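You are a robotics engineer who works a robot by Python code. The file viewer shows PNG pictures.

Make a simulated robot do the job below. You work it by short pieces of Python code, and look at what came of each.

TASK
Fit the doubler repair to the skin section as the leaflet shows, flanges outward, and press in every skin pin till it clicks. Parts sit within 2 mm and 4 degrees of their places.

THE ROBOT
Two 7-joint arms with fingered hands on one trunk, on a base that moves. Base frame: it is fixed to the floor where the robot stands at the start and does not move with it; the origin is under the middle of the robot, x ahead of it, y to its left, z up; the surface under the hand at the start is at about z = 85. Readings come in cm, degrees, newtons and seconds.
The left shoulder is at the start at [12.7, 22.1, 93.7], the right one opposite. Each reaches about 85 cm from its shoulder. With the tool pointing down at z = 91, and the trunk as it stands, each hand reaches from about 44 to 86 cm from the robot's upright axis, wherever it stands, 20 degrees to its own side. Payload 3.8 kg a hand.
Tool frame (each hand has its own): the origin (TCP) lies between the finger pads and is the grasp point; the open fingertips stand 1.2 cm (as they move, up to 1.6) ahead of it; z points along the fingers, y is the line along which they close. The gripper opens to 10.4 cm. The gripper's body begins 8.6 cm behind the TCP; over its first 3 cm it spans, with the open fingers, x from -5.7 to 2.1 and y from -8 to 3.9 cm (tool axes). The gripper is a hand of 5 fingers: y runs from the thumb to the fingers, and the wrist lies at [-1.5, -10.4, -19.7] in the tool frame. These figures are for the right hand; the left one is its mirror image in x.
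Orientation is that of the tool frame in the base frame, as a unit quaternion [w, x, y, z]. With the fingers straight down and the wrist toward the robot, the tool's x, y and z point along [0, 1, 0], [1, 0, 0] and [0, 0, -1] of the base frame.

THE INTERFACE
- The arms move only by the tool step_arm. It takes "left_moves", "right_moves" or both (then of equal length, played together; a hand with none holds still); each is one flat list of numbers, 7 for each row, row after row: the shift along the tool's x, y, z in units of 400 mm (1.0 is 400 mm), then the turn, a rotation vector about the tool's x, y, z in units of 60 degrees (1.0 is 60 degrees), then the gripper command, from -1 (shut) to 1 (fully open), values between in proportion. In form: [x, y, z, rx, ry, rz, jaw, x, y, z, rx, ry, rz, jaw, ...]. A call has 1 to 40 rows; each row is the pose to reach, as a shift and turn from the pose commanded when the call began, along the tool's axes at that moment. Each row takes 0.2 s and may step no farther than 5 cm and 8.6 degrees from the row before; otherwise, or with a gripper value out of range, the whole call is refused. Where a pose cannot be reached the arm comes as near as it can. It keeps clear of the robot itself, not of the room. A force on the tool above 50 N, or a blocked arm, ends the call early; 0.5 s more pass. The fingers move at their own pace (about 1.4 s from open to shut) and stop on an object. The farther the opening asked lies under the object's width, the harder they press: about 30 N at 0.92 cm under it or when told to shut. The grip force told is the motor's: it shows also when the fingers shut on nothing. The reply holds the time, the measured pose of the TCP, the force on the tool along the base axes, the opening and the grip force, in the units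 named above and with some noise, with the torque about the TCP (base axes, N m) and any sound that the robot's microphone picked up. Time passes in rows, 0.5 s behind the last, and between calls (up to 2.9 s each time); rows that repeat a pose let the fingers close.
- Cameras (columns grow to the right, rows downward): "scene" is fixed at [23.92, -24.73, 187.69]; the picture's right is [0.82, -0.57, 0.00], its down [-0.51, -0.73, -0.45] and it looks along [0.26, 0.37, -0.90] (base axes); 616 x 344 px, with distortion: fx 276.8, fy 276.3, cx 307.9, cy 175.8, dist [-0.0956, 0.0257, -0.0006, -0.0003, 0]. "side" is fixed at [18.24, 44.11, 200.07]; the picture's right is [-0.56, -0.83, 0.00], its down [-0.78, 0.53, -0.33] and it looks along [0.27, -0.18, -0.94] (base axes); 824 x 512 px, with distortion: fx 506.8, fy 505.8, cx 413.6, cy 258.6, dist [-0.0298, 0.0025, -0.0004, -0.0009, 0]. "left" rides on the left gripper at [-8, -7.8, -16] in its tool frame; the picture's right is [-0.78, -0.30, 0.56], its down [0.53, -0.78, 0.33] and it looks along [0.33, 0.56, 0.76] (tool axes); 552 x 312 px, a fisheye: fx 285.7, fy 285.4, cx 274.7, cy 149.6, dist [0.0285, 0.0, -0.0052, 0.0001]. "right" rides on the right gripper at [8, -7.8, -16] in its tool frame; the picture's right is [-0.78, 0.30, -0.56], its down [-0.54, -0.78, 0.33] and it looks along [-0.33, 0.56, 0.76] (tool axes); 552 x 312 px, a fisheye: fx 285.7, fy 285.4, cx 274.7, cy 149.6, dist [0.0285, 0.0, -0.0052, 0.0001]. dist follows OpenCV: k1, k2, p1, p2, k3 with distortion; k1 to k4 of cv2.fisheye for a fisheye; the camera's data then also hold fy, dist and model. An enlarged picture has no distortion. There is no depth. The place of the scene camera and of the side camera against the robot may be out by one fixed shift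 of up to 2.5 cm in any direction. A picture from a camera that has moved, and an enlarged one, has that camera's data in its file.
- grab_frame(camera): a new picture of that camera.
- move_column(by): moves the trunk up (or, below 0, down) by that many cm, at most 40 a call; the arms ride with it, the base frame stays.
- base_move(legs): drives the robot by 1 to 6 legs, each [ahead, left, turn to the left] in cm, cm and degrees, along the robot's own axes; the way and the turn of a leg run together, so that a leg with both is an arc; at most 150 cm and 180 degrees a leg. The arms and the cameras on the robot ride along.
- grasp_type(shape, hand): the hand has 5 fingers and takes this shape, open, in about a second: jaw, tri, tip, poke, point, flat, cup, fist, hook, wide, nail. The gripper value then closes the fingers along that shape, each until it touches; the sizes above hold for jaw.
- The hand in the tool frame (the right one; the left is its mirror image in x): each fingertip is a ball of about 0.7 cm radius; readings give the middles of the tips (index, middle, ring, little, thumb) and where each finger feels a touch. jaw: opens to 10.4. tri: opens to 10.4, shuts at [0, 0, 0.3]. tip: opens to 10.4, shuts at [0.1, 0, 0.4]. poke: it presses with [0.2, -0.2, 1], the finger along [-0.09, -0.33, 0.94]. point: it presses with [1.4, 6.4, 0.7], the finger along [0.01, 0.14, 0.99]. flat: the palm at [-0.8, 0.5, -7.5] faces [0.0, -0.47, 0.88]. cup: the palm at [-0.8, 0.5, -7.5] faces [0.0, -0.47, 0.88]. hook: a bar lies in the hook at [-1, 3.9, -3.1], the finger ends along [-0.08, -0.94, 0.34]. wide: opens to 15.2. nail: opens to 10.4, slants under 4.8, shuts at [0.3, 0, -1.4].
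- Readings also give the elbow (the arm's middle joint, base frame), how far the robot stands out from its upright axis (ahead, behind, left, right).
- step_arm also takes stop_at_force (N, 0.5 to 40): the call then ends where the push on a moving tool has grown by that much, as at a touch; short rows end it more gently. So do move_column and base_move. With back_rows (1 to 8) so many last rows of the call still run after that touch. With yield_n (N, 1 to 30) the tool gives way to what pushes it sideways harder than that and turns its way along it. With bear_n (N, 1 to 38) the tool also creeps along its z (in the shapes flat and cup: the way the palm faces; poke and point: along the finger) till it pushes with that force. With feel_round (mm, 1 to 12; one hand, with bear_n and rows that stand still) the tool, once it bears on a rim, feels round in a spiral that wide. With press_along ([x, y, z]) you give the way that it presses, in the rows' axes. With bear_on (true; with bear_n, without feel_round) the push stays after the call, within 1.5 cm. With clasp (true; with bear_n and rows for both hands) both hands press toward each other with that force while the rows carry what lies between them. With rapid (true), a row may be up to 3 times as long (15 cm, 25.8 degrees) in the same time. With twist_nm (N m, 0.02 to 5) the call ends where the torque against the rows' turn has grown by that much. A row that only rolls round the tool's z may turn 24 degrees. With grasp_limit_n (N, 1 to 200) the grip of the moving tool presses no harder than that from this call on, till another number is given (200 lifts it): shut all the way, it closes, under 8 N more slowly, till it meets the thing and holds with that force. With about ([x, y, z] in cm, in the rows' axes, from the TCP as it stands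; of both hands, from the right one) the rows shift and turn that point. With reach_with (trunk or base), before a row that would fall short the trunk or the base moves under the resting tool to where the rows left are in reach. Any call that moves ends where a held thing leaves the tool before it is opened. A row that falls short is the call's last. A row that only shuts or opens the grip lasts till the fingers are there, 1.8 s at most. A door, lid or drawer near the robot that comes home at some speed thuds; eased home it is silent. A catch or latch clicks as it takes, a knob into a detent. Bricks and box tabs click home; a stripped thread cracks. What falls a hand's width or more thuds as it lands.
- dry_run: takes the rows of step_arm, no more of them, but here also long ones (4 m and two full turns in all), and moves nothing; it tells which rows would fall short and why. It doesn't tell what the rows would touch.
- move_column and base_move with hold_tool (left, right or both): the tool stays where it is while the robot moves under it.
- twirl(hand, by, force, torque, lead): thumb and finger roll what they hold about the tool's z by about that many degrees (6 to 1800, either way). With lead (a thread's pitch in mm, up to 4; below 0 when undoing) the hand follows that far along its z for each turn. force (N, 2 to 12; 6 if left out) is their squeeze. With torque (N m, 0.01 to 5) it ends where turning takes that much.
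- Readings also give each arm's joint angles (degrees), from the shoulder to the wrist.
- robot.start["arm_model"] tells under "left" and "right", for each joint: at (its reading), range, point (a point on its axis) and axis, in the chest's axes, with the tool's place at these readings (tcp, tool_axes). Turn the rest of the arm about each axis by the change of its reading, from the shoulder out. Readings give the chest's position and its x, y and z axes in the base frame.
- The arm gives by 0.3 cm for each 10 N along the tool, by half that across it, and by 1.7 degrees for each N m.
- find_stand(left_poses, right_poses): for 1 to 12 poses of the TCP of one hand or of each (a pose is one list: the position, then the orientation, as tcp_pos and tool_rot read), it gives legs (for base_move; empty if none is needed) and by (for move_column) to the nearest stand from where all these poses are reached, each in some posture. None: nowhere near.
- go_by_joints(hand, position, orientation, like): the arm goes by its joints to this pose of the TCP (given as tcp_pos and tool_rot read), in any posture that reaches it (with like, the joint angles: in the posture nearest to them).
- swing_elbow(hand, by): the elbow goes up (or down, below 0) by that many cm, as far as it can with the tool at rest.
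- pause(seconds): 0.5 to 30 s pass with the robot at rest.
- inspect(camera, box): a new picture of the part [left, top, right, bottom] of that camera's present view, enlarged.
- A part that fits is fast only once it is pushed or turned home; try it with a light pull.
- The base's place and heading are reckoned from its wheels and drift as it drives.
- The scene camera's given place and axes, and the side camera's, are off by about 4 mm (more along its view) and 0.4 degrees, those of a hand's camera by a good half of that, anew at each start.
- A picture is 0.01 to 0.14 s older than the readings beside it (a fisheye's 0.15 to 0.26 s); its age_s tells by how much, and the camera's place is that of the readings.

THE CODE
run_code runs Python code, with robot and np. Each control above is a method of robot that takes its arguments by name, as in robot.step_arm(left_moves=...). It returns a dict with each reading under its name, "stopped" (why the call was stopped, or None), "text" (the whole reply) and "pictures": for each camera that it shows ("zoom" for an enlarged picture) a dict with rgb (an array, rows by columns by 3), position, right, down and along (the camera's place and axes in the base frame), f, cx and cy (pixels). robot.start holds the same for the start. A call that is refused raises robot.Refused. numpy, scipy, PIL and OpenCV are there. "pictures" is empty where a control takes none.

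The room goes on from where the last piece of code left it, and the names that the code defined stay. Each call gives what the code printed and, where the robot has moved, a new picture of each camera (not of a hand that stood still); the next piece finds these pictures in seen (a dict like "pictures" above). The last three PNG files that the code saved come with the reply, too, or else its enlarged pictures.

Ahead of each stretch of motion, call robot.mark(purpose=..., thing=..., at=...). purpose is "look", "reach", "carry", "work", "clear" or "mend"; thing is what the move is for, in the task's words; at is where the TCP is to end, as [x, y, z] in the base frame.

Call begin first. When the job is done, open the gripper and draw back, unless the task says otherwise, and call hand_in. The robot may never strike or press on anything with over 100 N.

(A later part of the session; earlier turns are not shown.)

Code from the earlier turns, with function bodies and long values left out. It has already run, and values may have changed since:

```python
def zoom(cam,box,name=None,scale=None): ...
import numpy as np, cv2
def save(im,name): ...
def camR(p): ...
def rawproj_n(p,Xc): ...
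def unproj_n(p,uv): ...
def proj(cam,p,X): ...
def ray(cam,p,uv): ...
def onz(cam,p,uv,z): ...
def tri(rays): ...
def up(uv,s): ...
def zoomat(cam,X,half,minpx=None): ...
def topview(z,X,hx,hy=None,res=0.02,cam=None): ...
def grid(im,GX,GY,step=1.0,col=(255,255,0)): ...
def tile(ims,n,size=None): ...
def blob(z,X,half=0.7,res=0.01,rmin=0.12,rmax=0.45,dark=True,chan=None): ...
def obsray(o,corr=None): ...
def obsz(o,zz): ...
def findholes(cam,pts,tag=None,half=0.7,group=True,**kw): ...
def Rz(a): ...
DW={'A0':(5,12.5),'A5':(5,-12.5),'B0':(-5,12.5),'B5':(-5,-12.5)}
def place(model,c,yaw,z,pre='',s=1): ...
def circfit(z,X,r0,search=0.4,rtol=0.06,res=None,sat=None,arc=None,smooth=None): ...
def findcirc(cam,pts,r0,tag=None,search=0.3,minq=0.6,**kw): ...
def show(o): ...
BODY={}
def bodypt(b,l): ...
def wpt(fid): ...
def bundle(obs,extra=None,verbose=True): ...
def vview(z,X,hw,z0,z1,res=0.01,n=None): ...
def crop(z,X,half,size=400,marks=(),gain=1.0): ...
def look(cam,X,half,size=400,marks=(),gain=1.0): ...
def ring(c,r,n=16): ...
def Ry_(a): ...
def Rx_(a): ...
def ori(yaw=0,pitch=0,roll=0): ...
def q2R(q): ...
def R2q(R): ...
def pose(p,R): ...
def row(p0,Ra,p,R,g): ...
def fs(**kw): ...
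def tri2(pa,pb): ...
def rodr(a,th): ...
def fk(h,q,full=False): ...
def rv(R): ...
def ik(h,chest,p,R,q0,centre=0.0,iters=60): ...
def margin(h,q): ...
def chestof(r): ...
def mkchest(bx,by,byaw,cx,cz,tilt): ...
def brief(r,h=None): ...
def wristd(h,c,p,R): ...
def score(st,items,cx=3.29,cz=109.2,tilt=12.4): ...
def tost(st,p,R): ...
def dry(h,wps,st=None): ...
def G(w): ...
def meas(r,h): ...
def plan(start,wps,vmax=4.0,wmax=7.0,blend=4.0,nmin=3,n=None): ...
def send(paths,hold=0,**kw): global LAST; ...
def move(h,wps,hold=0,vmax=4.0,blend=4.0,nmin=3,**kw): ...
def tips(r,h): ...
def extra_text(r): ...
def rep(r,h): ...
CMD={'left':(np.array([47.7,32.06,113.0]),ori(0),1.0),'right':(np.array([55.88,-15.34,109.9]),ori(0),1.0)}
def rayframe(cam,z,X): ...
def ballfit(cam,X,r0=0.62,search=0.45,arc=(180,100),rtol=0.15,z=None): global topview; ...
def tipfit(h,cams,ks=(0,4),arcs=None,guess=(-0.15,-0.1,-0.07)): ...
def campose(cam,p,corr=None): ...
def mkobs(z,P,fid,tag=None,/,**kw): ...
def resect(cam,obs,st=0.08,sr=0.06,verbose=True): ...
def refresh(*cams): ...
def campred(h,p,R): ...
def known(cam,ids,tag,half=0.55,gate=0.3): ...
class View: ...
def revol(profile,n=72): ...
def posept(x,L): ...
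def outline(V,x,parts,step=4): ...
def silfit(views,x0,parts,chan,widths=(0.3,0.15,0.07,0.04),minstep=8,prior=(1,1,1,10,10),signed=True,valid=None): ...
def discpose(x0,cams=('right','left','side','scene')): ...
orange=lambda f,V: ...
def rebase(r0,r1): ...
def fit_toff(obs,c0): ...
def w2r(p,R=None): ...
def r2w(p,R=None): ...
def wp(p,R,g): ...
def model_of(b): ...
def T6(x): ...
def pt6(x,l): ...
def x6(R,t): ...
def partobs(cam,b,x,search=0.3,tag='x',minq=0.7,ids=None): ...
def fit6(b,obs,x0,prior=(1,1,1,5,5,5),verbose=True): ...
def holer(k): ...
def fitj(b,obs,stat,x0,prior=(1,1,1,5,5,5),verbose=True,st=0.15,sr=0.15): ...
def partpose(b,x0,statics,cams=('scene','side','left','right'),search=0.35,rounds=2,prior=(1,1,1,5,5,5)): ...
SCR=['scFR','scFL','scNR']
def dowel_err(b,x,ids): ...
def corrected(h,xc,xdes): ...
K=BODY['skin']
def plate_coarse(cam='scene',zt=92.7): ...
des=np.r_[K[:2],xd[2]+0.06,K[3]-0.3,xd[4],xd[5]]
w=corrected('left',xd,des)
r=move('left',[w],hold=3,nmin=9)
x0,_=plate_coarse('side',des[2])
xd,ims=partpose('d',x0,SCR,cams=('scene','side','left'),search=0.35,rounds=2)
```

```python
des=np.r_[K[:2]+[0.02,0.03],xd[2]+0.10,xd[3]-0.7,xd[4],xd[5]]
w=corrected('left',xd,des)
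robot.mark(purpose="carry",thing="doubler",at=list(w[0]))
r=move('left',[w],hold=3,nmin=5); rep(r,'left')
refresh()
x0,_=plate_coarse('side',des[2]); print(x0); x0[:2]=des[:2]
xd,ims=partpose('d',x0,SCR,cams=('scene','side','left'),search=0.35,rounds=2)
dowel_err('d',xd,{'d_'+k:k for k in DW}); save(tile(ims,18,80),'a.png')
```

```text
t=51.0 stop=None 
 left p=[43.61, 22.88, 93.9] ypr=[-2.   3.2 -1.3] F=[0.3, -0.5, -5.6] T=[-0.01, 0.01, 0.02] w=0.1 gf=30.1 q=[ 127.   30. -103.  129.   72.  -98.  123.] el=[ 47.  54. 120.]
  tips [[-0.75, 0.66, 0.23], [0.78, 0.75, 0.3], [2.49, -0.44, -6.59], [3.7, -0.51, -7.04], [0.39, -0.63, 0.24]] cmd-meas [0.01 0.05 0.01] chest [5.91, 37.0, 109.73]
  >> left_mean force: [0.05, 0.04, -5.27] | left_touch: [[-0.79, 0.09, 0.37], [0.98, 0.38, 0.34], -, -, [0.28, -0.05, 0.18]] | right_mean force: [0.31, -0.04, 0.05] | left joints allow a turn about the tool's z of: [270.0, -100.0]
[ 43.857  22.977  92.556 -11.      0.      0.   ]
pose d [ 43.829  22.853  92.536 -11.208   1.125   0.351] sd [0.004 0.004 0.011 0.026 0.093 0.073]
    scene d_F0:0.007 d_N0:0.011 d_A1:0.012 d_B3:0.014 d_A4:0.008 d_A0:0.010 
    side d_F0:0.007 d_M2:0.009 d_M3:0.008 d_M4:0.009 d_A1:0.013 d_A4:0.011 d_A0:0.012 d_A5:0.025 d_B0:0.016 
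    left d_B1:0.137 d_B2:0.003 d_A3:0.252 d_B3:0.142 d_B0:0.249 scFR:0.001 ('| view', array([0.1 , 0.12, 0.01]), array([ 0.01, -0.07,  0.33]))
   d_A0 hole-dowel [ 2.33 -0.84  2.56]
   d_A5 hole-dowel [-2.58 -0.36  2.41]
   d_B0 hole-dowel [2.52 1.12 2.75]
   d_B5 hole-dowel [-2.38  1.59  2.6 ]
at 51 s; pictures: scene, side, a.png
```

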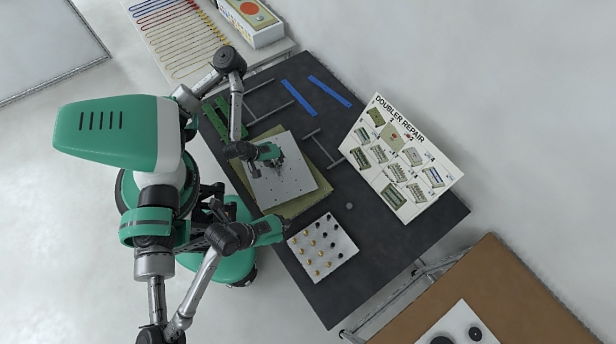

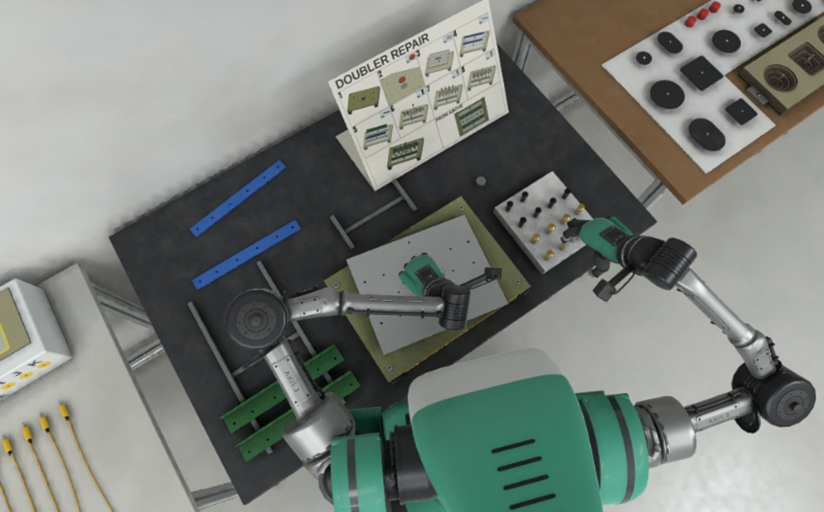

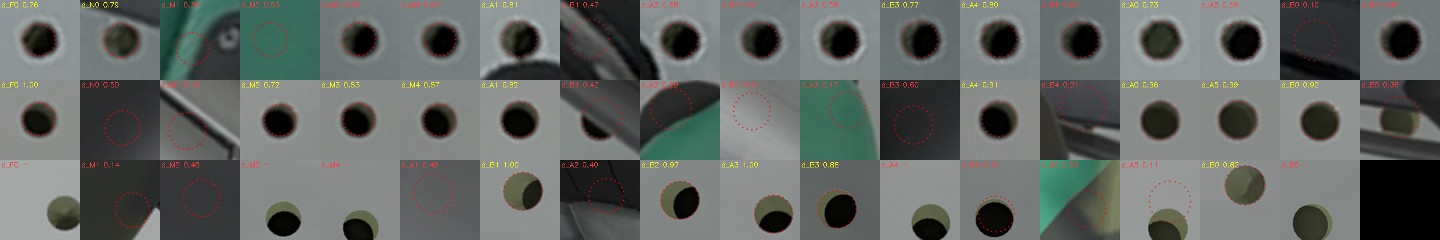

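```python
def dmeas(z=92.5):
    refresh()
    x0,_=plate_coarse('side',z); x1,_=plate_coarse('scene',z); print('coarse',x0,x1); x0[:2]=(x0[:2]+x1[:2])/2-0.03
    xd,ims=partpose('d',x0,SCR,cams=('scene','side','left'),search=0.35,rounds=2)
    dowel_err('d',xd,{'d_'+k:k for k in DW}); save(tile(ims,18,80),'a.png'); return xd
r=robot.pause(seconds=1.5); LAST=r; rep(r,'left')
xd=dmeas()
```

```text
t=52.5 stop=None 
 left p=[43.61, 22.88, 93.9] ypr=[-2.   3.2 -1.3] F=[0.2, 0.8, -6.0] T=[-0.07, -0.03, -0.01] w=0.16 gf=30.0 q=[ 127.   30. -103.  129.   72.  -98.  123.] el=[ 47.  54. 120.]
  tips [[-0.34, 0.73, 0.34], [0.99, 0.63, 0.38], [2.49, -0.44, -6.59], [3.7, -0.51, -7.04], [0.07, -0.63, 0.14]] cmd-meas [0.01 0.05 0.01] chest [5.9, 36.99, 109.73]
  >> left_mean force: [-0.24, 0.07, -5.09] | left_touch: [[-0.35, 0.31, 0.33], [0.88, 0.22, 0.31], -, -, [0.14, -0.16, 0.33]] | right_mean force: [0.04, -0.24, 0.09]
coarse [43.857 22.877 92.5    3.75   0.     0.   ] [44.007 22.777 92.5    4.25   0.     0.   ]
pose d [43.857 22.791 92.488  4.477  0.31   0.794] sd [0.005 0.004 0.011 0.029 0.085 0.09 ]
    scene d_F0:0.009 d_N0:0.023 d_M3:0.038 d_B2:0.006 d_A3:0.014 d_A4:0.040 d_A0:0.035 
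    side d_F0:0.019 d_M3:0.009 d_M4:0.011 d_A1:0.007 d_A4:0.019 d_B4:0.006 d_A5:0.018 d_B0:0.036 d_B5:0.007 
    left d_B3:0.005 scFR:0.005 ('| view', array([ 0.41, -0.01, -0.27]), array([ 0.04, -0.08,  0.21]))
   d_A0 hole-dowel [-0.97  0.66  2.68]
   d_A5 hole-dowel [0.94 0.74 2.33]
   d_B0 hole-dowel [-0.94 -0.11  2.73]
   d_B5 hole-dowel [ 0.97 -0.03  2.39]
at 53 s; pictures: scene, side, a.png
```

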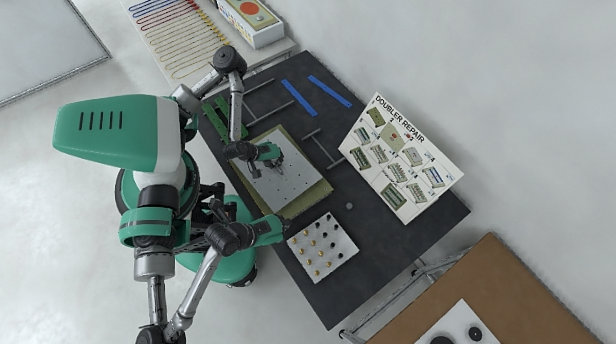

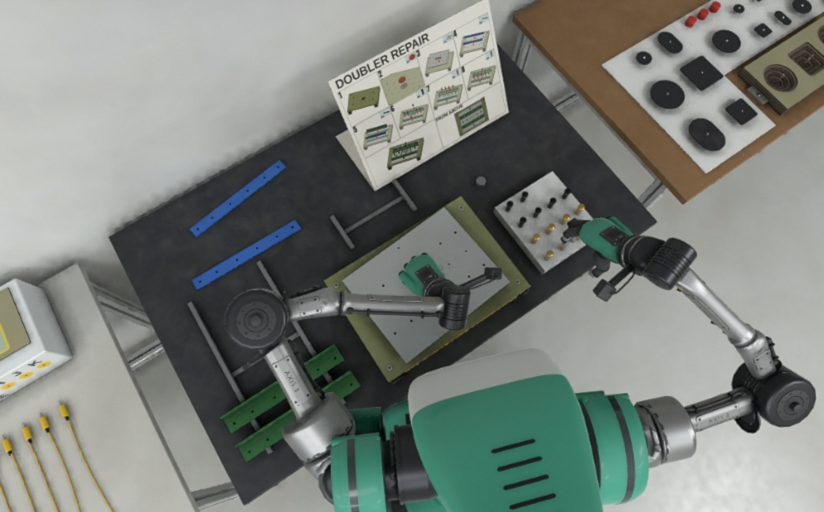

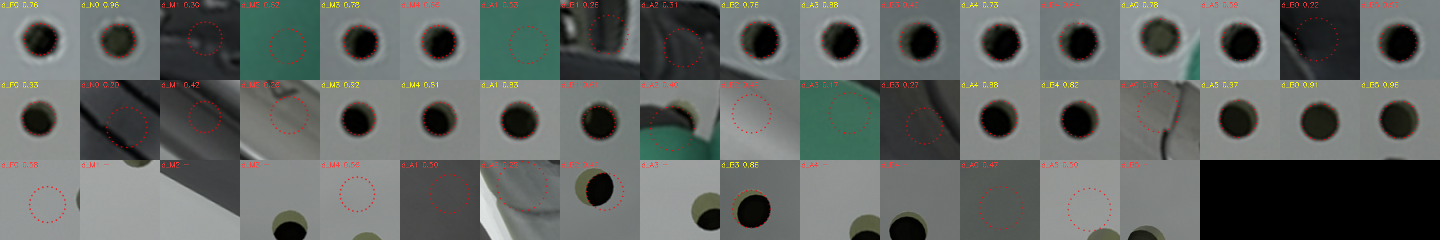

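```python
P,R,g=CMD['left']; P=P+[0.0,-0.2,-0.40]
robot.mark(purpose="mend",thing="doubler",at=list(P))
r=move('left',[(P,R,g)],hold=3,nmin=2); rep(r,'left')
xd=dmeas(92.3)
```

```text
t=53.8 stop=None 
 left p=[43.66, 22.78, 93.74] ypr=[-2.2  3.3 -1.3] F=[0.2, -0.1, 0.2] T=[-0.02, 0.03, -0.07] w=0.12 gf=30.0 q=[ 127.   30. -103.  129.   72.  -98.  123.] el=[ 47.  54. 120.]
  tips [[-0.8, 0.69, 0.29], [0.92, 0.48, 0.27], [2.49, -0.44, -6.59], [3.7, -0.51, -7.04], [-0.06, -0.59, 0.14]] cmd-meas [-0.04 -0.05 -0.23] chest [5.88, 37.02, 109.74]
  >> left_mean force: [0.42, 1.19, -1.05] | left_touch: [[-0.93, 0.31, 0.36], [0.86, 0.12, 0.24], -, -, [-0.06, -0.12, 0.34]] | right_mean force: [-0.48, -0.1, 0.0] | left joints allow a turn about the tool's z of: [270.0, -60.0]
coarse [43.857 22.227 92.3    4.5    0.     0.   ] [43.907 22.177 92.3    4.     0.     0.   ]
pose d [43.784 22.272 92.287  4.107  0.07  -0.057] sd [0.004 0.003 0.012 0.022 0.066 0.071]
    scene d_F0:0.002 d_N0:0.009 d_M4:0.012 d_B2:0.009 d_A4:0.002 d_B4:0.019 d_A5:0.006 
    side d_F0:0.009 d_M3:0.005 d_M4:0.006 d_A1:0.011 d_A4:0.005 d_B4:0.007 d_A5:0.008 d_B0:0.014 d_B5:0.009 
    left d_F0:0.002 d_M1:0.002 d_M3:0.001 d_M4:0.002 d_B2:0.002 d_A3:0.002 d_B3:0.001 d_A4:0.002 d_B4:0.001 d_A5:0.005 d_B5:0.002 scFR:0.009 ('| view', array([ 0.09,  0.23, -0.08]), array([0.02, 0.05, 0.06]))
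   d_A0 hole-dowel [-0.96  0.11  2.31]
   d_A5 hole-dowel [0.79 0.18 2.34]
   d_B0 hole-dowel [-0.93 -0.59  2.32]
   d_B5 hole-dowel [ 0.82 -0.52  2.35]
at 54 s; pictures: scene, side, a.png
```

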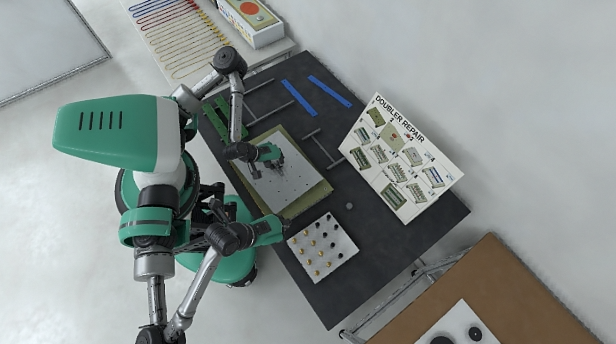

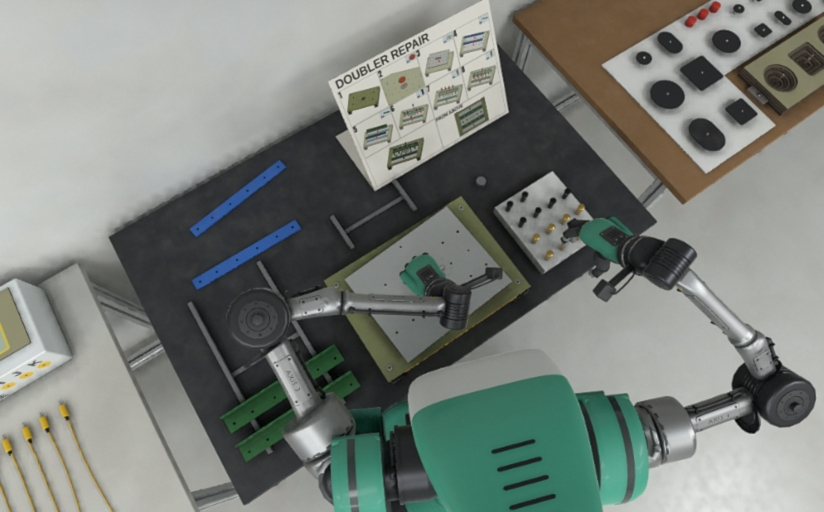

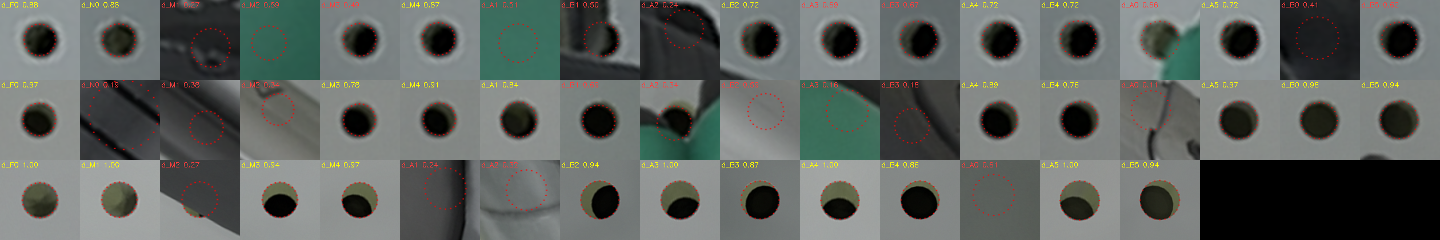

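```python
des=np.r_[K[:2]+[0,0.05],xd[2]+0.10,K[3]-0.5,xd[4],xd[5]]
w=corrected('left',xd,des)
robot.mark(purpose="work",thing="doubler",at=list(w[0]))
r=move('left',[w],hold=2,nmin=7); rep(r,'left')
xd=dmeas(92.3)
```

```text
t=56.3 stop=None 
 left p=[43.58, 22.94, 93.74] ypr=[-6.2  3.4 -1.2] F=[-0.5, 0.3, -2.8] T=[0.01, 0.05, 0.05] w=0.06 gf=30.1 q=[ 127.   32. -103.  131.   70.  -95.  119.] el=[ 47.  55. 119.]
  tips [[-0.86, 0.68, 0.41], [0.77, 0.52, 0.14], [2.49, -0.44, -6.59], [3.7, -0.51, -7.04], [-0.06, -0.59, 0.14]] cmd-meas [ 0.13  0.04 -0.13] chest [5.88, 37.01, 109.74]
  >> left_mean force: [0.04, 0.11, -3.84] | left_touch: [[-0.9, 0.31, 0.24], [0.83, 0.11, 0.2], -, -, [-0.03, -0.21, 0.31]] | right_mean force: [0.04, 0.02, -0.19] | left joints allow a turn about the tool's z of: [270.0, -100.0]
coarse [43.907 22.427 92.3    2.25   0.     0.   ] [44.057 22.427 92.3    2.75   0.     0.   ]
pose d [43.899 22.436 92.295  2.689  0.013 -0.075] sd [0.004 0.004 0.01  0.023 0.071 0.074]
    scene d_F0:0.010 d_N0:0.014 d_B1:0.007 d_B2:0.013 d_A3:0.006 d_A4:0.009 d_A5:0.006 
    side d_F0:0.001 d_M3:0.004 d_M4:0.006 d_B1:0.013 d_A4:0.005 d_B4:0.009 d_A5:0.012 d_B0:0.005 d_B5:0.007 
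    left d_F0:0.005 d_M1:0.003 d_M3:0.002 d_M4:0.002 d_B2:0.005 d_A3:0.002 d_B3:0.007 d_A4:0.002 d_B4:0.004 d_A5:0.005 d_B5:0.004 scFR:0.165 ('| view', array([0.  , 0.19, 0.08]), array([-0.01,  0.12, -0.25]))
   d_A0 hole-dowel [-0.53  0.17  2.32]
   d_A5 hole-dowel [0.6  0.2  2.35]
   d_B0 hole-dowel [-0.52 -0.28  2.32]
   d_B5 hole-dowel [ 0.61 -0.25  2.36]
at 56 s; pictures: scene, left, side, a.png
```

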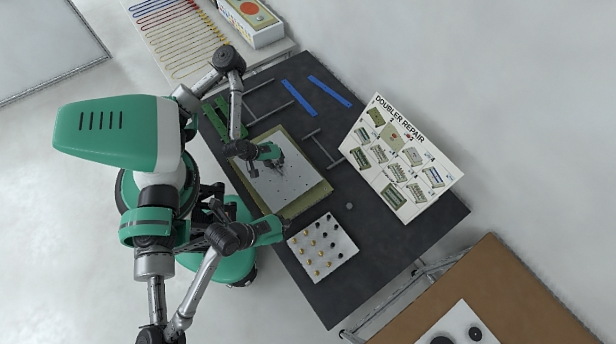

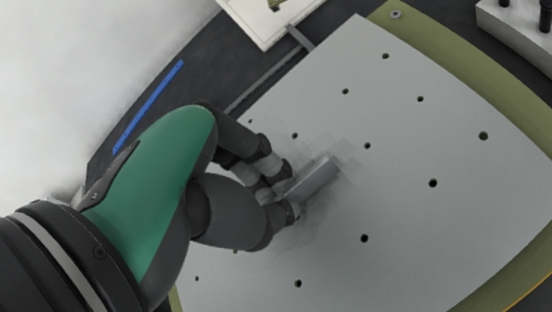

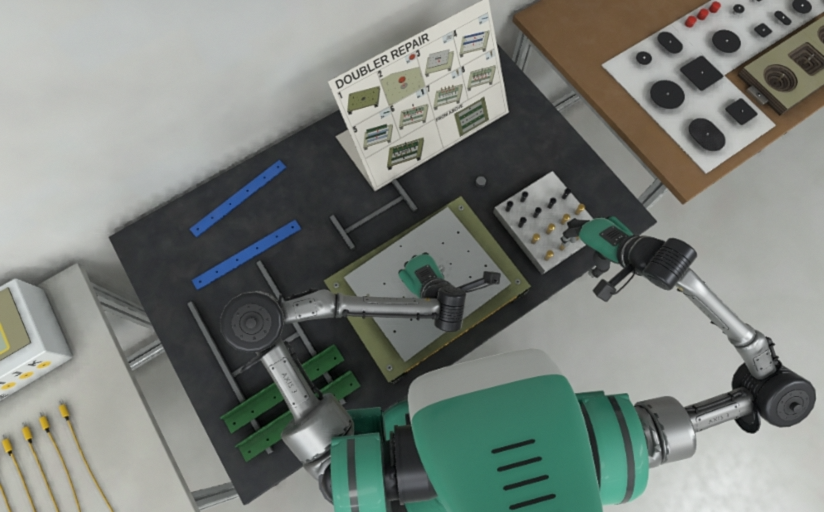

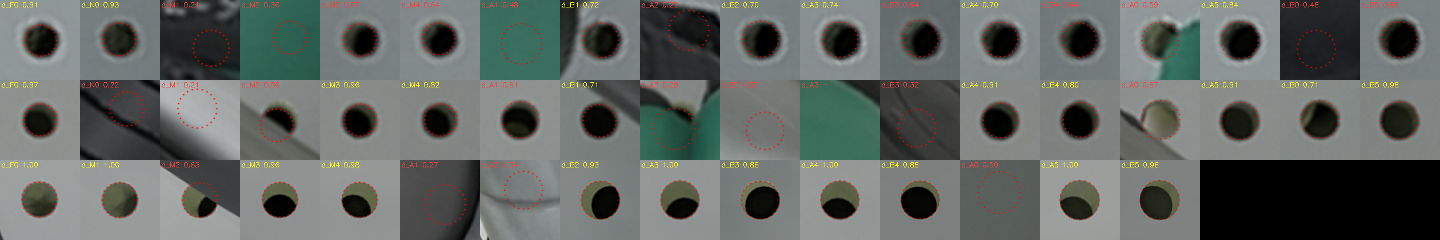

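```python
des=np.r_[K[:2]+[0.02,0.0],xd[2],K[3],xd[4],xd[5]]
w=corrected('left',xd,des)
robot.mark(purpose="work",thing="doubler",at=list(w[0]))
r=move('left',[w],hold=2,nmin=6); rep(r,'left')
xd=dmeas(92.25)
```

```text
t=58.0 stop=None 
 left p=[43.68, 23.02, 93.6] ypr=[-8.6  3.2 -1.1] F=[-0.5, 0.8, -1.6] T=[-0.01, -0.01, 0.08] w=0.07 gf=29.8 q=[ 127.   33. -103.  132.   69.  -94.  117.] el=[ 47.  55. 119.]
  tips [[-0.79, 0.86, 0.49], [0.77, 0.52, 0.14], [2.49, -0.44, -6.59], [3.7, -0.51, -7.04], [-0.06, -0.59, 0.14]] cmd-meas [ 0.01 -0.    0.01] chest [5.87, 37.0, 109.74]
  >> left_mean force: [-0.36, 0.44, -2.01] | left_touch: [[-0.96, 0.44, 0.26], [0.72, 0.04, 0.2], -, -, [0.02, -0.2, 0.16]] | right_mean force: [0.12, -0.42, 0.18] | left joints allow a turn about the tool's z of: [270.0, -100.0]
coarse [43.757 22.527 92.25   2.     0.     0.   ] [43.957 22.427 92.25   2.     0.     0.   ]
pose d [43.839 22.5   92.284  2.064  0.067 -0.036] sd [0.004 0.003 0.012 0.022 0.065 0.07 ]
    scene d_F0:0.007 d_N0:0.003 d_M3:0.008 d_M4:0.019 d_B2:0.006 d_A3:0.003 d_A4:0.003 d_A5:0.004 
    side d_F0:0.003 d_M3:0.002 d_M4:0.008 d_A4:0.004 d_B4:0.008 d_A0:0.005 d_A5:0.006 d_B0:0.005 d_B5:0.008 
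    left d_F0:0.002 d_M1:0.002 d_M2:0.003 d_M3:0.001 d_M4:0.002 d_B2:0.000 d_A3:0.002 d_B3:0.002 d_A4:0.001 d_B4:0.001 d_A5:0.003 d_B5:0.003 scFR:0.005 ('| view', array([0.07, 0.12, 0.01]), array([-0.03,  0.08,  0.05]))
   d_A0 hole-dowel [-0.45  0.19  2.31]
   d_A5 hole-dowel [0.41 0.2  2.33]
   d_B0 hole-dowel [-0.44 -0.16  2.33]
   d_B5 hole-dowel [ 0.42 -0.14  2.34]
at 58 s; pictures: scene, side, a.png
```

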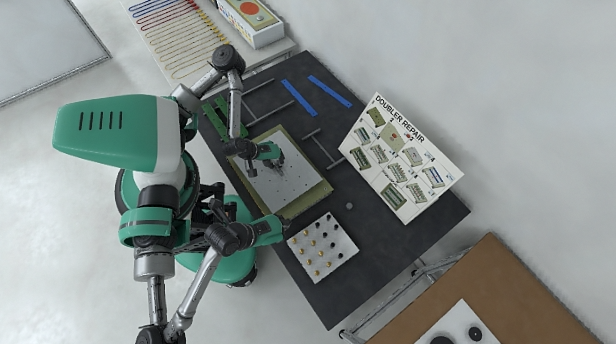

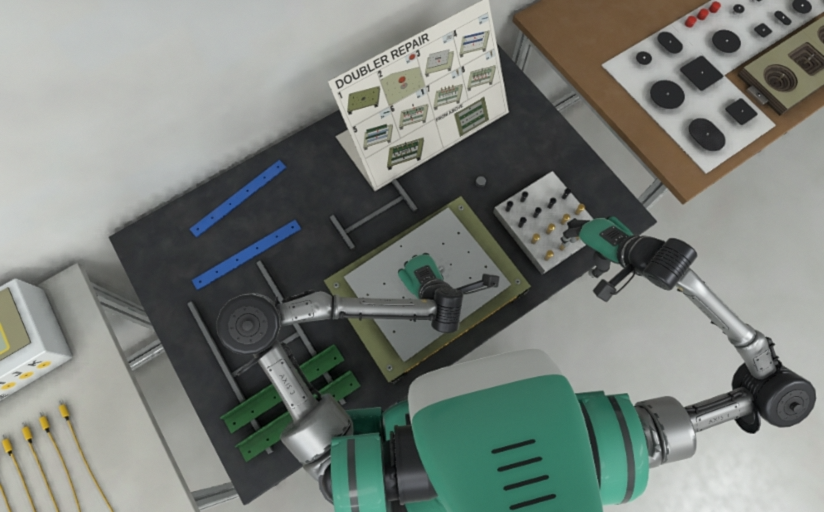

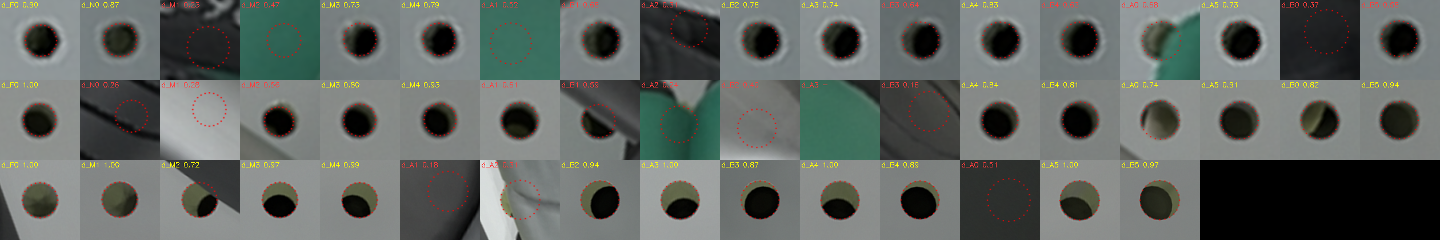

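```python
des=np.r_[K[:2]+[0.02,0.02],xd[2]+0.07,K[3]-1.0,xd[4],xd[5]]
w=corrected('left',xd,des)
robot.mark(purpose="work",thing="doubler",at=list(w[0]))
r=move('left',[w],hold=2,nmin=6); rep(r,'left')
xd=dmeas(92.25)
```

```text
t=59.7 stop=None 
 left p=[43.67, 22.95, 93.67] ypr=[-11.8   3.3  -1.2] F=[0.9, -0.6, -5.1] T=[0.0, -0.01, 0.11] w=0.12 gf=29.9 q=[ 129.   35. -104.  133.   69.  -91.  114.] el=[ 47.  56. 119.]
  tips [[-0.79, 0.86, 0.49], [0.98, 0.57, 0.3], [2.49, -0.44, -6.59], [3.7, -0.51, -7.04], [0.0, -0.56, 0.16]] cmd-meas [0.07 0.06 0.01] chest [6.03, 36.88, 109.52]
  >> left_mean force: [-0.26, -0.29, -4.84] | left_touch: [[-0.87, 0.41, 0.33], [1.02, 0.13, 0.16], -, -, [0.06, -0.2, 0.23]] | right_mean force: [-0.17, 0.17, -0.32] | left joints allow a turn about the tool's z of: [260.0, -70.0]
coarse [44.007 22.477 92.25  -1.5    0.     0.   ] [44.057 22.527 92.25  -1.25   0.     0.   ]
pose d [43.931 22.573 92.292 -1.189  0.073  0.168] sd [0.005 0.003 0.014 0.023 0.07  0.075]
    scene d_F0:0.005 d_N0:0.012 d_M4:0.005 d_A4:0.015 d_A5:0.004 
    side d_F0:0.009 d_M2:0.006 d_M3:0.008 d_M4:0.006 d_A1:0.007 d_A4:0.006 d_B4:0.003 d_A0:0.007 d_A5:0.012 d_B0:0.014 d_B5:0.011 
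    left d_F0:0.002 d_M1:0.004 d_M2:0.004 d_M3:0.003 d_M4:0.004 d_B2:0.004 d_A3:0.002 d_B3:0.004 d_A4:0.003 d_B4:0.004 d_A5:0.006 d_B5:0.003 scFR:0.040 ('| view', array([0.12, 0.07, 0.09]), array([ 0.21, -0.03, -0.22]))
   d_A0 hole-dowel [ 0.35 -0.02  2.37]
   d_A5 hole-dowel [-0.21 -0.01  2.29]
   d_B0 hole-dowel [0.35 0.2  2.38]
   d_B5 hole-dowel [-0.2   0.21  2.31]
at 60 s; pictures: scene, left, side, a.png
```

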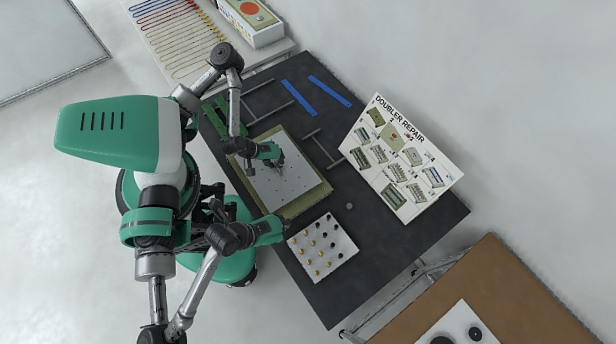

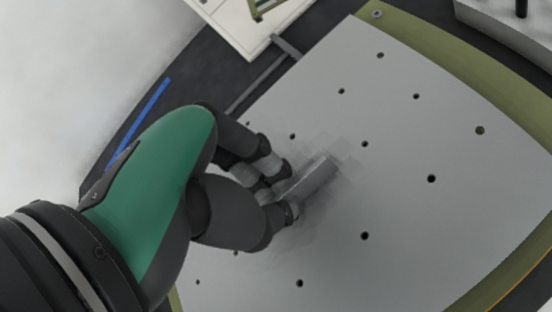

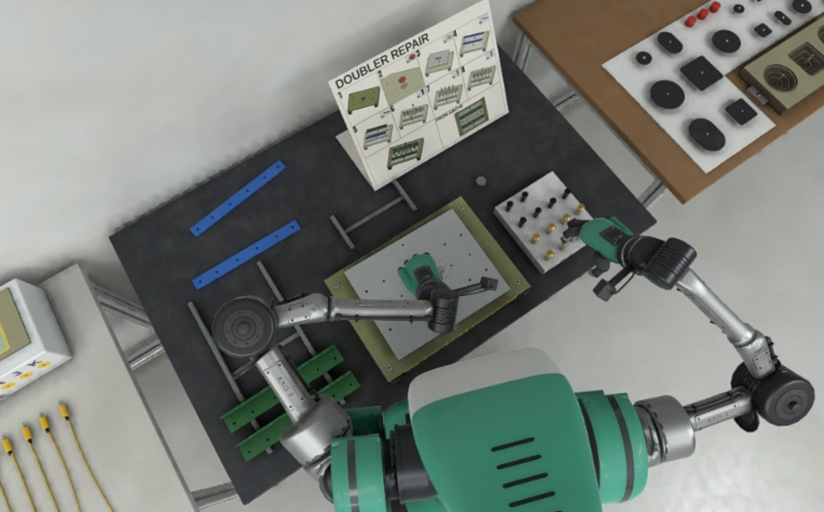

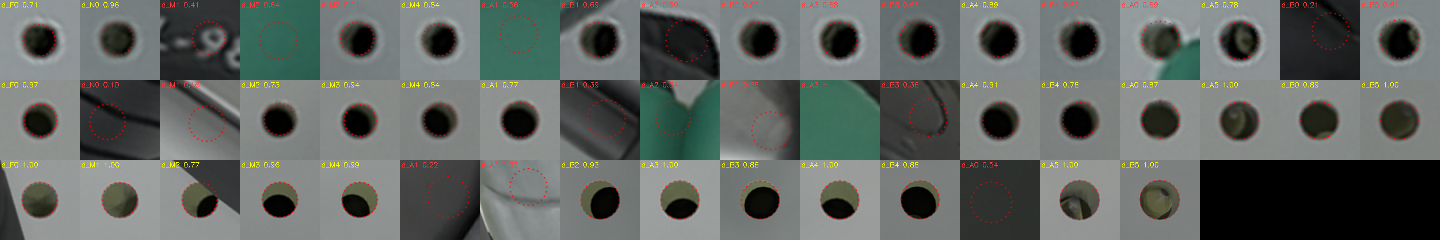

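```python
des=np.r_[K[:2]+[0.01,0.0],xd[2]-0.5,xd[3]+3.5,xd[4],xd[5]]
w=corrected('left',xd,des)
robot.mark(purpose="work",thing="doubler",at=list(w[0]))
r=move('left',[w],hold=2,nmin=5); rep(r,'left')
xd=dmeas(91.9)
```

```text
t=61.2 stop=None 
 left p=[43.75, 22.91, 93.07] ypr=[-8.3  3.2 -1. ] F=[0.5, 1.2, -4.6] T=[0.01, 0.0, 0.0] w=0.12 gf=30.2 q=[ 128.   32. -105.  131.   70.  -93.  118.] el=[ 47.  55. 120.]
  tips [[-0.79, 0.86, 0.49], [0.98, 0.57, 0.3], [2.49, -0.44, -6.59], [3.7, -0.51, -7.04], [0.07, -0.64, 0.19]] cmd-meas [-0.08  0.01  0.11] chest [6.01, 36.9, 109.52]
  >> left_mean force: [-0.08, 1.14, -5.35] | left_touch: [[-0.89, 0.41, 0.32], [1.0, 0.05, 0.31], -, -, [0.05, -0.18, 0.26]] | right_mean force: [-0.08, 0.04, -0.07] | left joints allow a turn about the tool's z of: [270.0, -100.0]
coarse [43.757 22.577 91.9    0.     0.     0.   ] [43.857 22.277 91.9   -0.5    0.     0.   ]
pose d [43.865 22.454 91.637  0.007  0.533  0.27 ] sd [0.004 0.003 0.01  0.019 0.065 0.054]
    scene d_N0:0.010 d_M4:0.016 d_B2:0.006 d_A3:0.005 d_B3:0.019 d_A4:0.008 d_B4:0.016 d_A0:0.018 d_B5:0.008 
    side d_F0:0.001 d_M3:0.012 d_M4:0.011 d_A1:0.007 d_A4:0.007 d_B4:0.012 d_A0:0.003 d_A5:0.008 d_B0:0.012 d_B5:0.010 
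    left d_F0:0.001 d_M1:0.004 d_M3:0.003 d_M4:0.004 d_B2:0.000 d_A3:0.002 d_B3:0.003 d_A4:0.003 d_B4:0.002 d_A5:0.003 d_B5:0.003 scFR:0.004 ('| view', array([0.17, 0.27, 0.09]), array([-0.04,  0.01,  0.  ]))
   d_A0 hole-dowel [ 0.03 -0.03  1.69]
   d_A5 hole-dowel [-0.01 -0.03  1.58]
   d_B0 hole-dowel [ 0.03 -0.01  1.79]
   d_B5 hole-dowel [-0.01 -0.01  1.67]
at 61 s; pictures: scene, left, side, a.png
```

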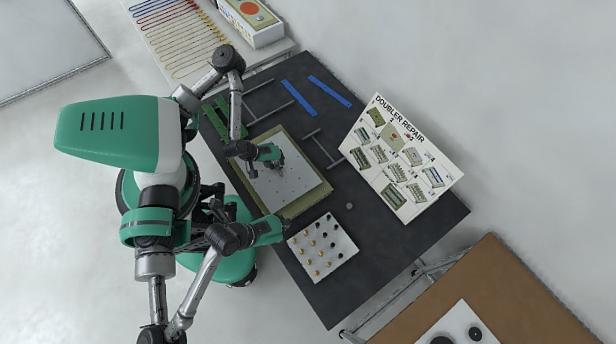

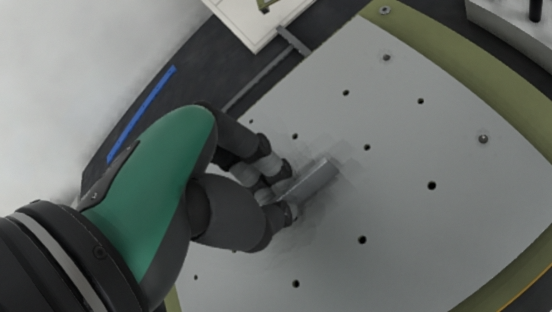

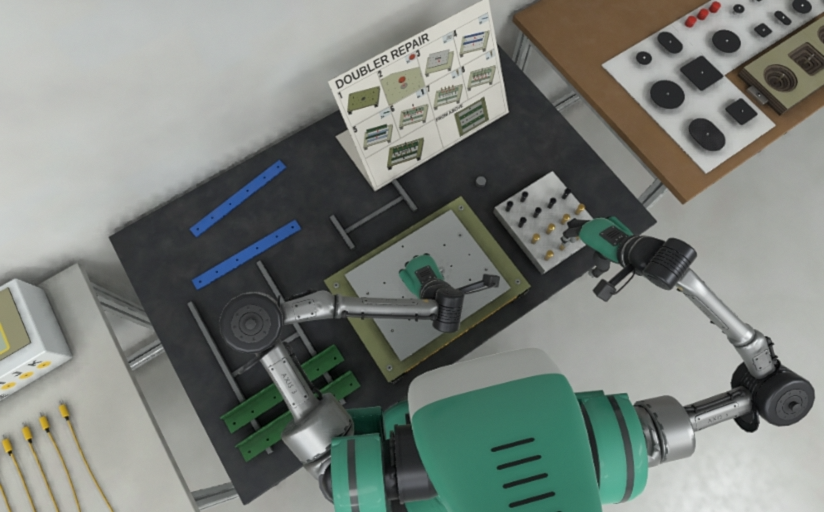

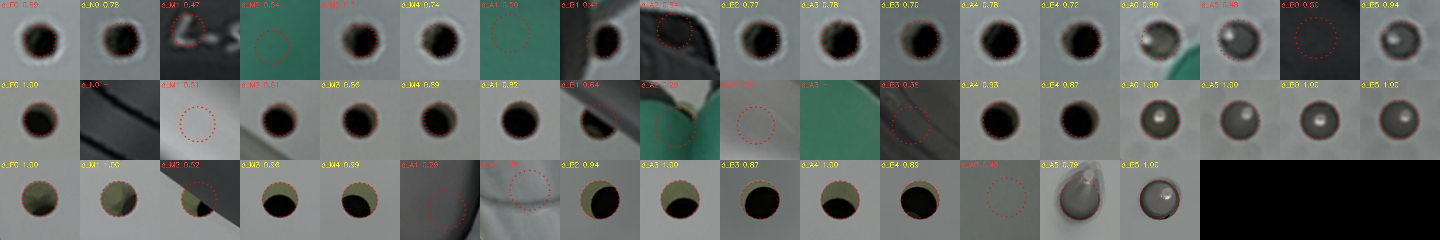

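```python
des=np.r_[xd[:2]+[0,0.08],K[2]+0.3-0.38,xd[3]+4,0,0]
w=corrected('left',xd,des)
robot.mark(purpose="work",thing="doubler",at=list(w[0]))
r=move('left',[w],hold=2,nmin=5); rep(r,'left')
xd=dmeas(90.26)
```

```text
t=63.1 stop=None 
 left p=[43.58, 22.93, 91.62] ypr=[-4.3  4.3 -1.5] F=[2.2, -1.9, 2.2] T=[-0.04, -0.1, 0.27] w=0.01 gf=29.7 q=[ 126.   30. -106.  131.   68.  -95.  124.] el=[ 48.  54. 119.]
  tips [[-1.28, 0.47, 0.24], [0.88, 0.41, 0.28], [2.49, -0.44, -6.59], [3.7, -0.51, -7.04], [0.26, -0.41, 0.04]] cmd-meas [ 0.06  0.07 -0.2 ] chest [6.01, 36.86, 109.52]
  >> left_mean force: [0.74, -2.74, 2.52] | left_touch: [[-1.21, 0.33, 0.32], [0.54, 0.22, 0.72], -, -, [0.29, -0.24, 0.05]] | right_mean force: [-0.64, -0.22, 0.01] | left joints allow a turn about the tool's z of: [270.0, -60.0]
coarse [43.807 22.577 90.26   0.     0.     0.   ] [43.857 22.377 90.26   0.     0.     0.   ]
pose d [43.846 22.495 90.297  0.131 -0.033  0.11 ] sd [0.004 0.003 0.013 0.023 0.072 0.079]
    scene d_F0:0.009 d_N0:0.012 d_M3:0.029 d_M4:0.013 d_A3:0.006 d_B3:0.020 d_A4:0.015 d_B4:0.010 
    side d_F0:0.001 d_M2:0.009 d_M3:0.009 d_M4:0.007 d_A1:0.005 d_B1:0.010 d_A4:0.008 d_B4:0.002 d_B0:0.012 
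    left d_F0:0.005 d_M1:0.001 d_M3:0.001 d_M4:0.004 d_B2:0.005 d_A3:0.002 d_B3:0.004 d_A4:0.004 d_B4:0.002 scFR:0.015 ('| view', array([ 0.01,  0.11, -0.11]), array([ 0.05, -0.04, -0.11]))
   d_A0 hole-dowel [-0.02  0.02  0.37]
   d_A5 hole-dowel [-0.    0.02  0.32]
   d_B0 hole-dowel [-0.02  0.01  0.36]
   d_B5 hole-dowel [-0.    0.02  0.31]
at 63 s; pictures: scene, left, side, a.png
```

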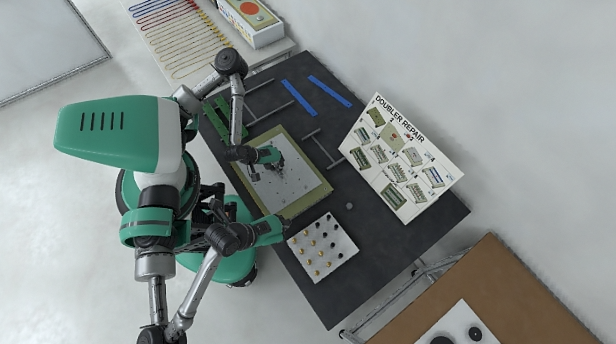

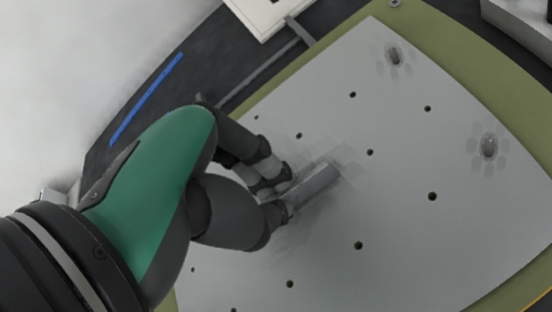

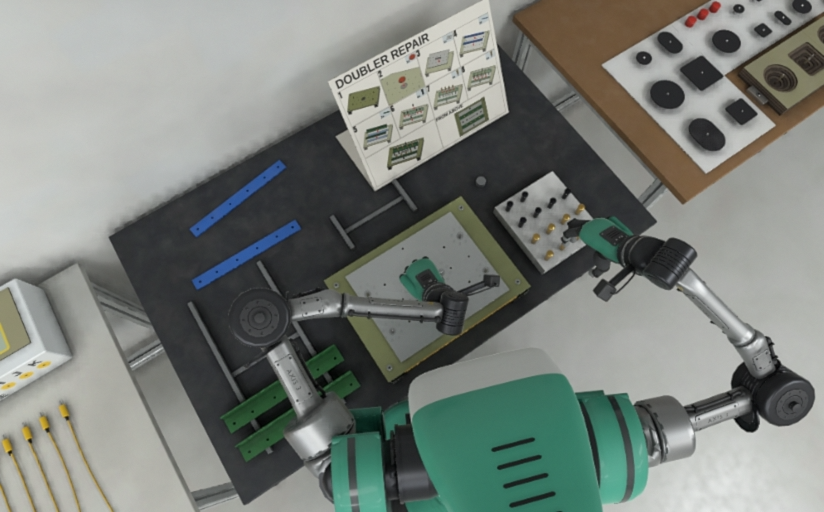

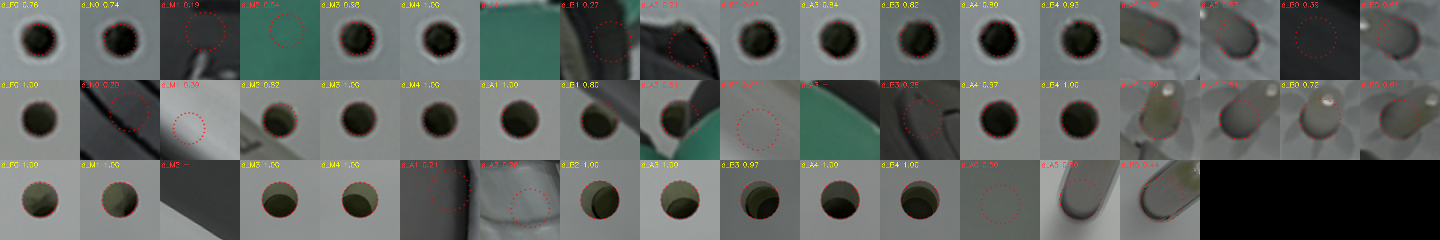

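```python
P,R,g=CMD['left']; Pw=r2w(P); S1=BODY['s1']
robot.mark(purpose="clear",thing="doubler",at=list(P+[0,0,7]))
r=send({'left':[(P+[0,0,0.2],R,G(1.5)),(P+[0,0,0.25],R,G(2.6))]}); rep(r,'left')
hov=S1[:3]+[-0.1,-0.15,5.0]
robot.mark(purpose="reach",thing="blue strip",at=list(w2r(S1[:3])))
r=move('left',[(P+[0,0,7],ori(0),G(4)),wp(hov+[-3,-3,4],ori(S1[3]),G(8)),wp(hov,ori(S1[3]),1.0)],blend=4); rep(r,'left')
r=robot.grasp_type(shape='nail',hand='left'); LAST=r; rep(r,'left')
refresh()
save(tile([look(c,hov+[0,0,2],8,600) for c in ['left','scene','side']],3),'b.png')
```

```text
t=64.5 stop=None 
 left p=[43.57, 22.92, 91.65] ypr=[-4.5  4.  -1.5] F=[0.2, -0.1, 1.3] T=[0.0, 0.01, 0.03] w=2.67 gf=0.1 q=[ 126.   30. -106.  131.   68.  -95.  123.] el=[ 47.  54. 119.]
  tips [[-0.92, 1.98, 0.4], [0.9, 1.95, 0.35], [2.44, -0.66, -5.54], [3.52, -0.86, -6.32], [0.03, -2.14, 0.28]] cmd-meas [0.07 0.08 0.02] chest [5.98, 36.9, 109.53]
  >> left_touch: [-, -, -, -, [-0.29, -2.41, 1.26]] | left joints allow a turn about the tool's z of: [270.0, -60.0]
t=68.2 stop=None 
 left p=[74.44, 53.52, 90.45] ypr=[0.2 0.1 0.1] F=[-0.3, -0.2, 0.4] T=[-0.02, -0.02, 0.01] w=9.53 gf=0.1 q=[ 122.   82. -108.  101.   64.  -66.   53.] el=[ 39.  77. 110.]
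  tips [[-0.87, 5.89, 0.32], [0.8, 5.85, 0.46], [2.44, -0.66, -5.54], [3.61, -0.77, -6.22], [-0.04, -5.91, 0.17]] cmd-meas [ 0.14  0.09 -0.08] chest [5.94, 36.97, 109.37]
  >> left joints allow a turn about the tool's z of: [120.0, -130.0]
t=69.4 stop=None 
 left p=[74.46, 53.51, 90.42] ypr=[0.2 0.1 0.1] F=[0.8, 0.4, 0.0] T=[0.0, -0.01, 0.01] w=9.14 gf=0.1 q=[ 122.   82. -108.  101.   64.  -66.   53.] el=[ 39.  77. 110.]
  tips [[0.04, 5.9, 0.18], [0.93, -0.35, -4.59], [2.44, -0.66, -5.54], [3.61, -0.77, -6.22], [-0.04, -5.91, 0.17]] cmd-meas [ 0.12  0.1  -0.05] chest [5.95, 36.97, 109.37]
at 74 s; pictures: scene, left, side, b.png
```

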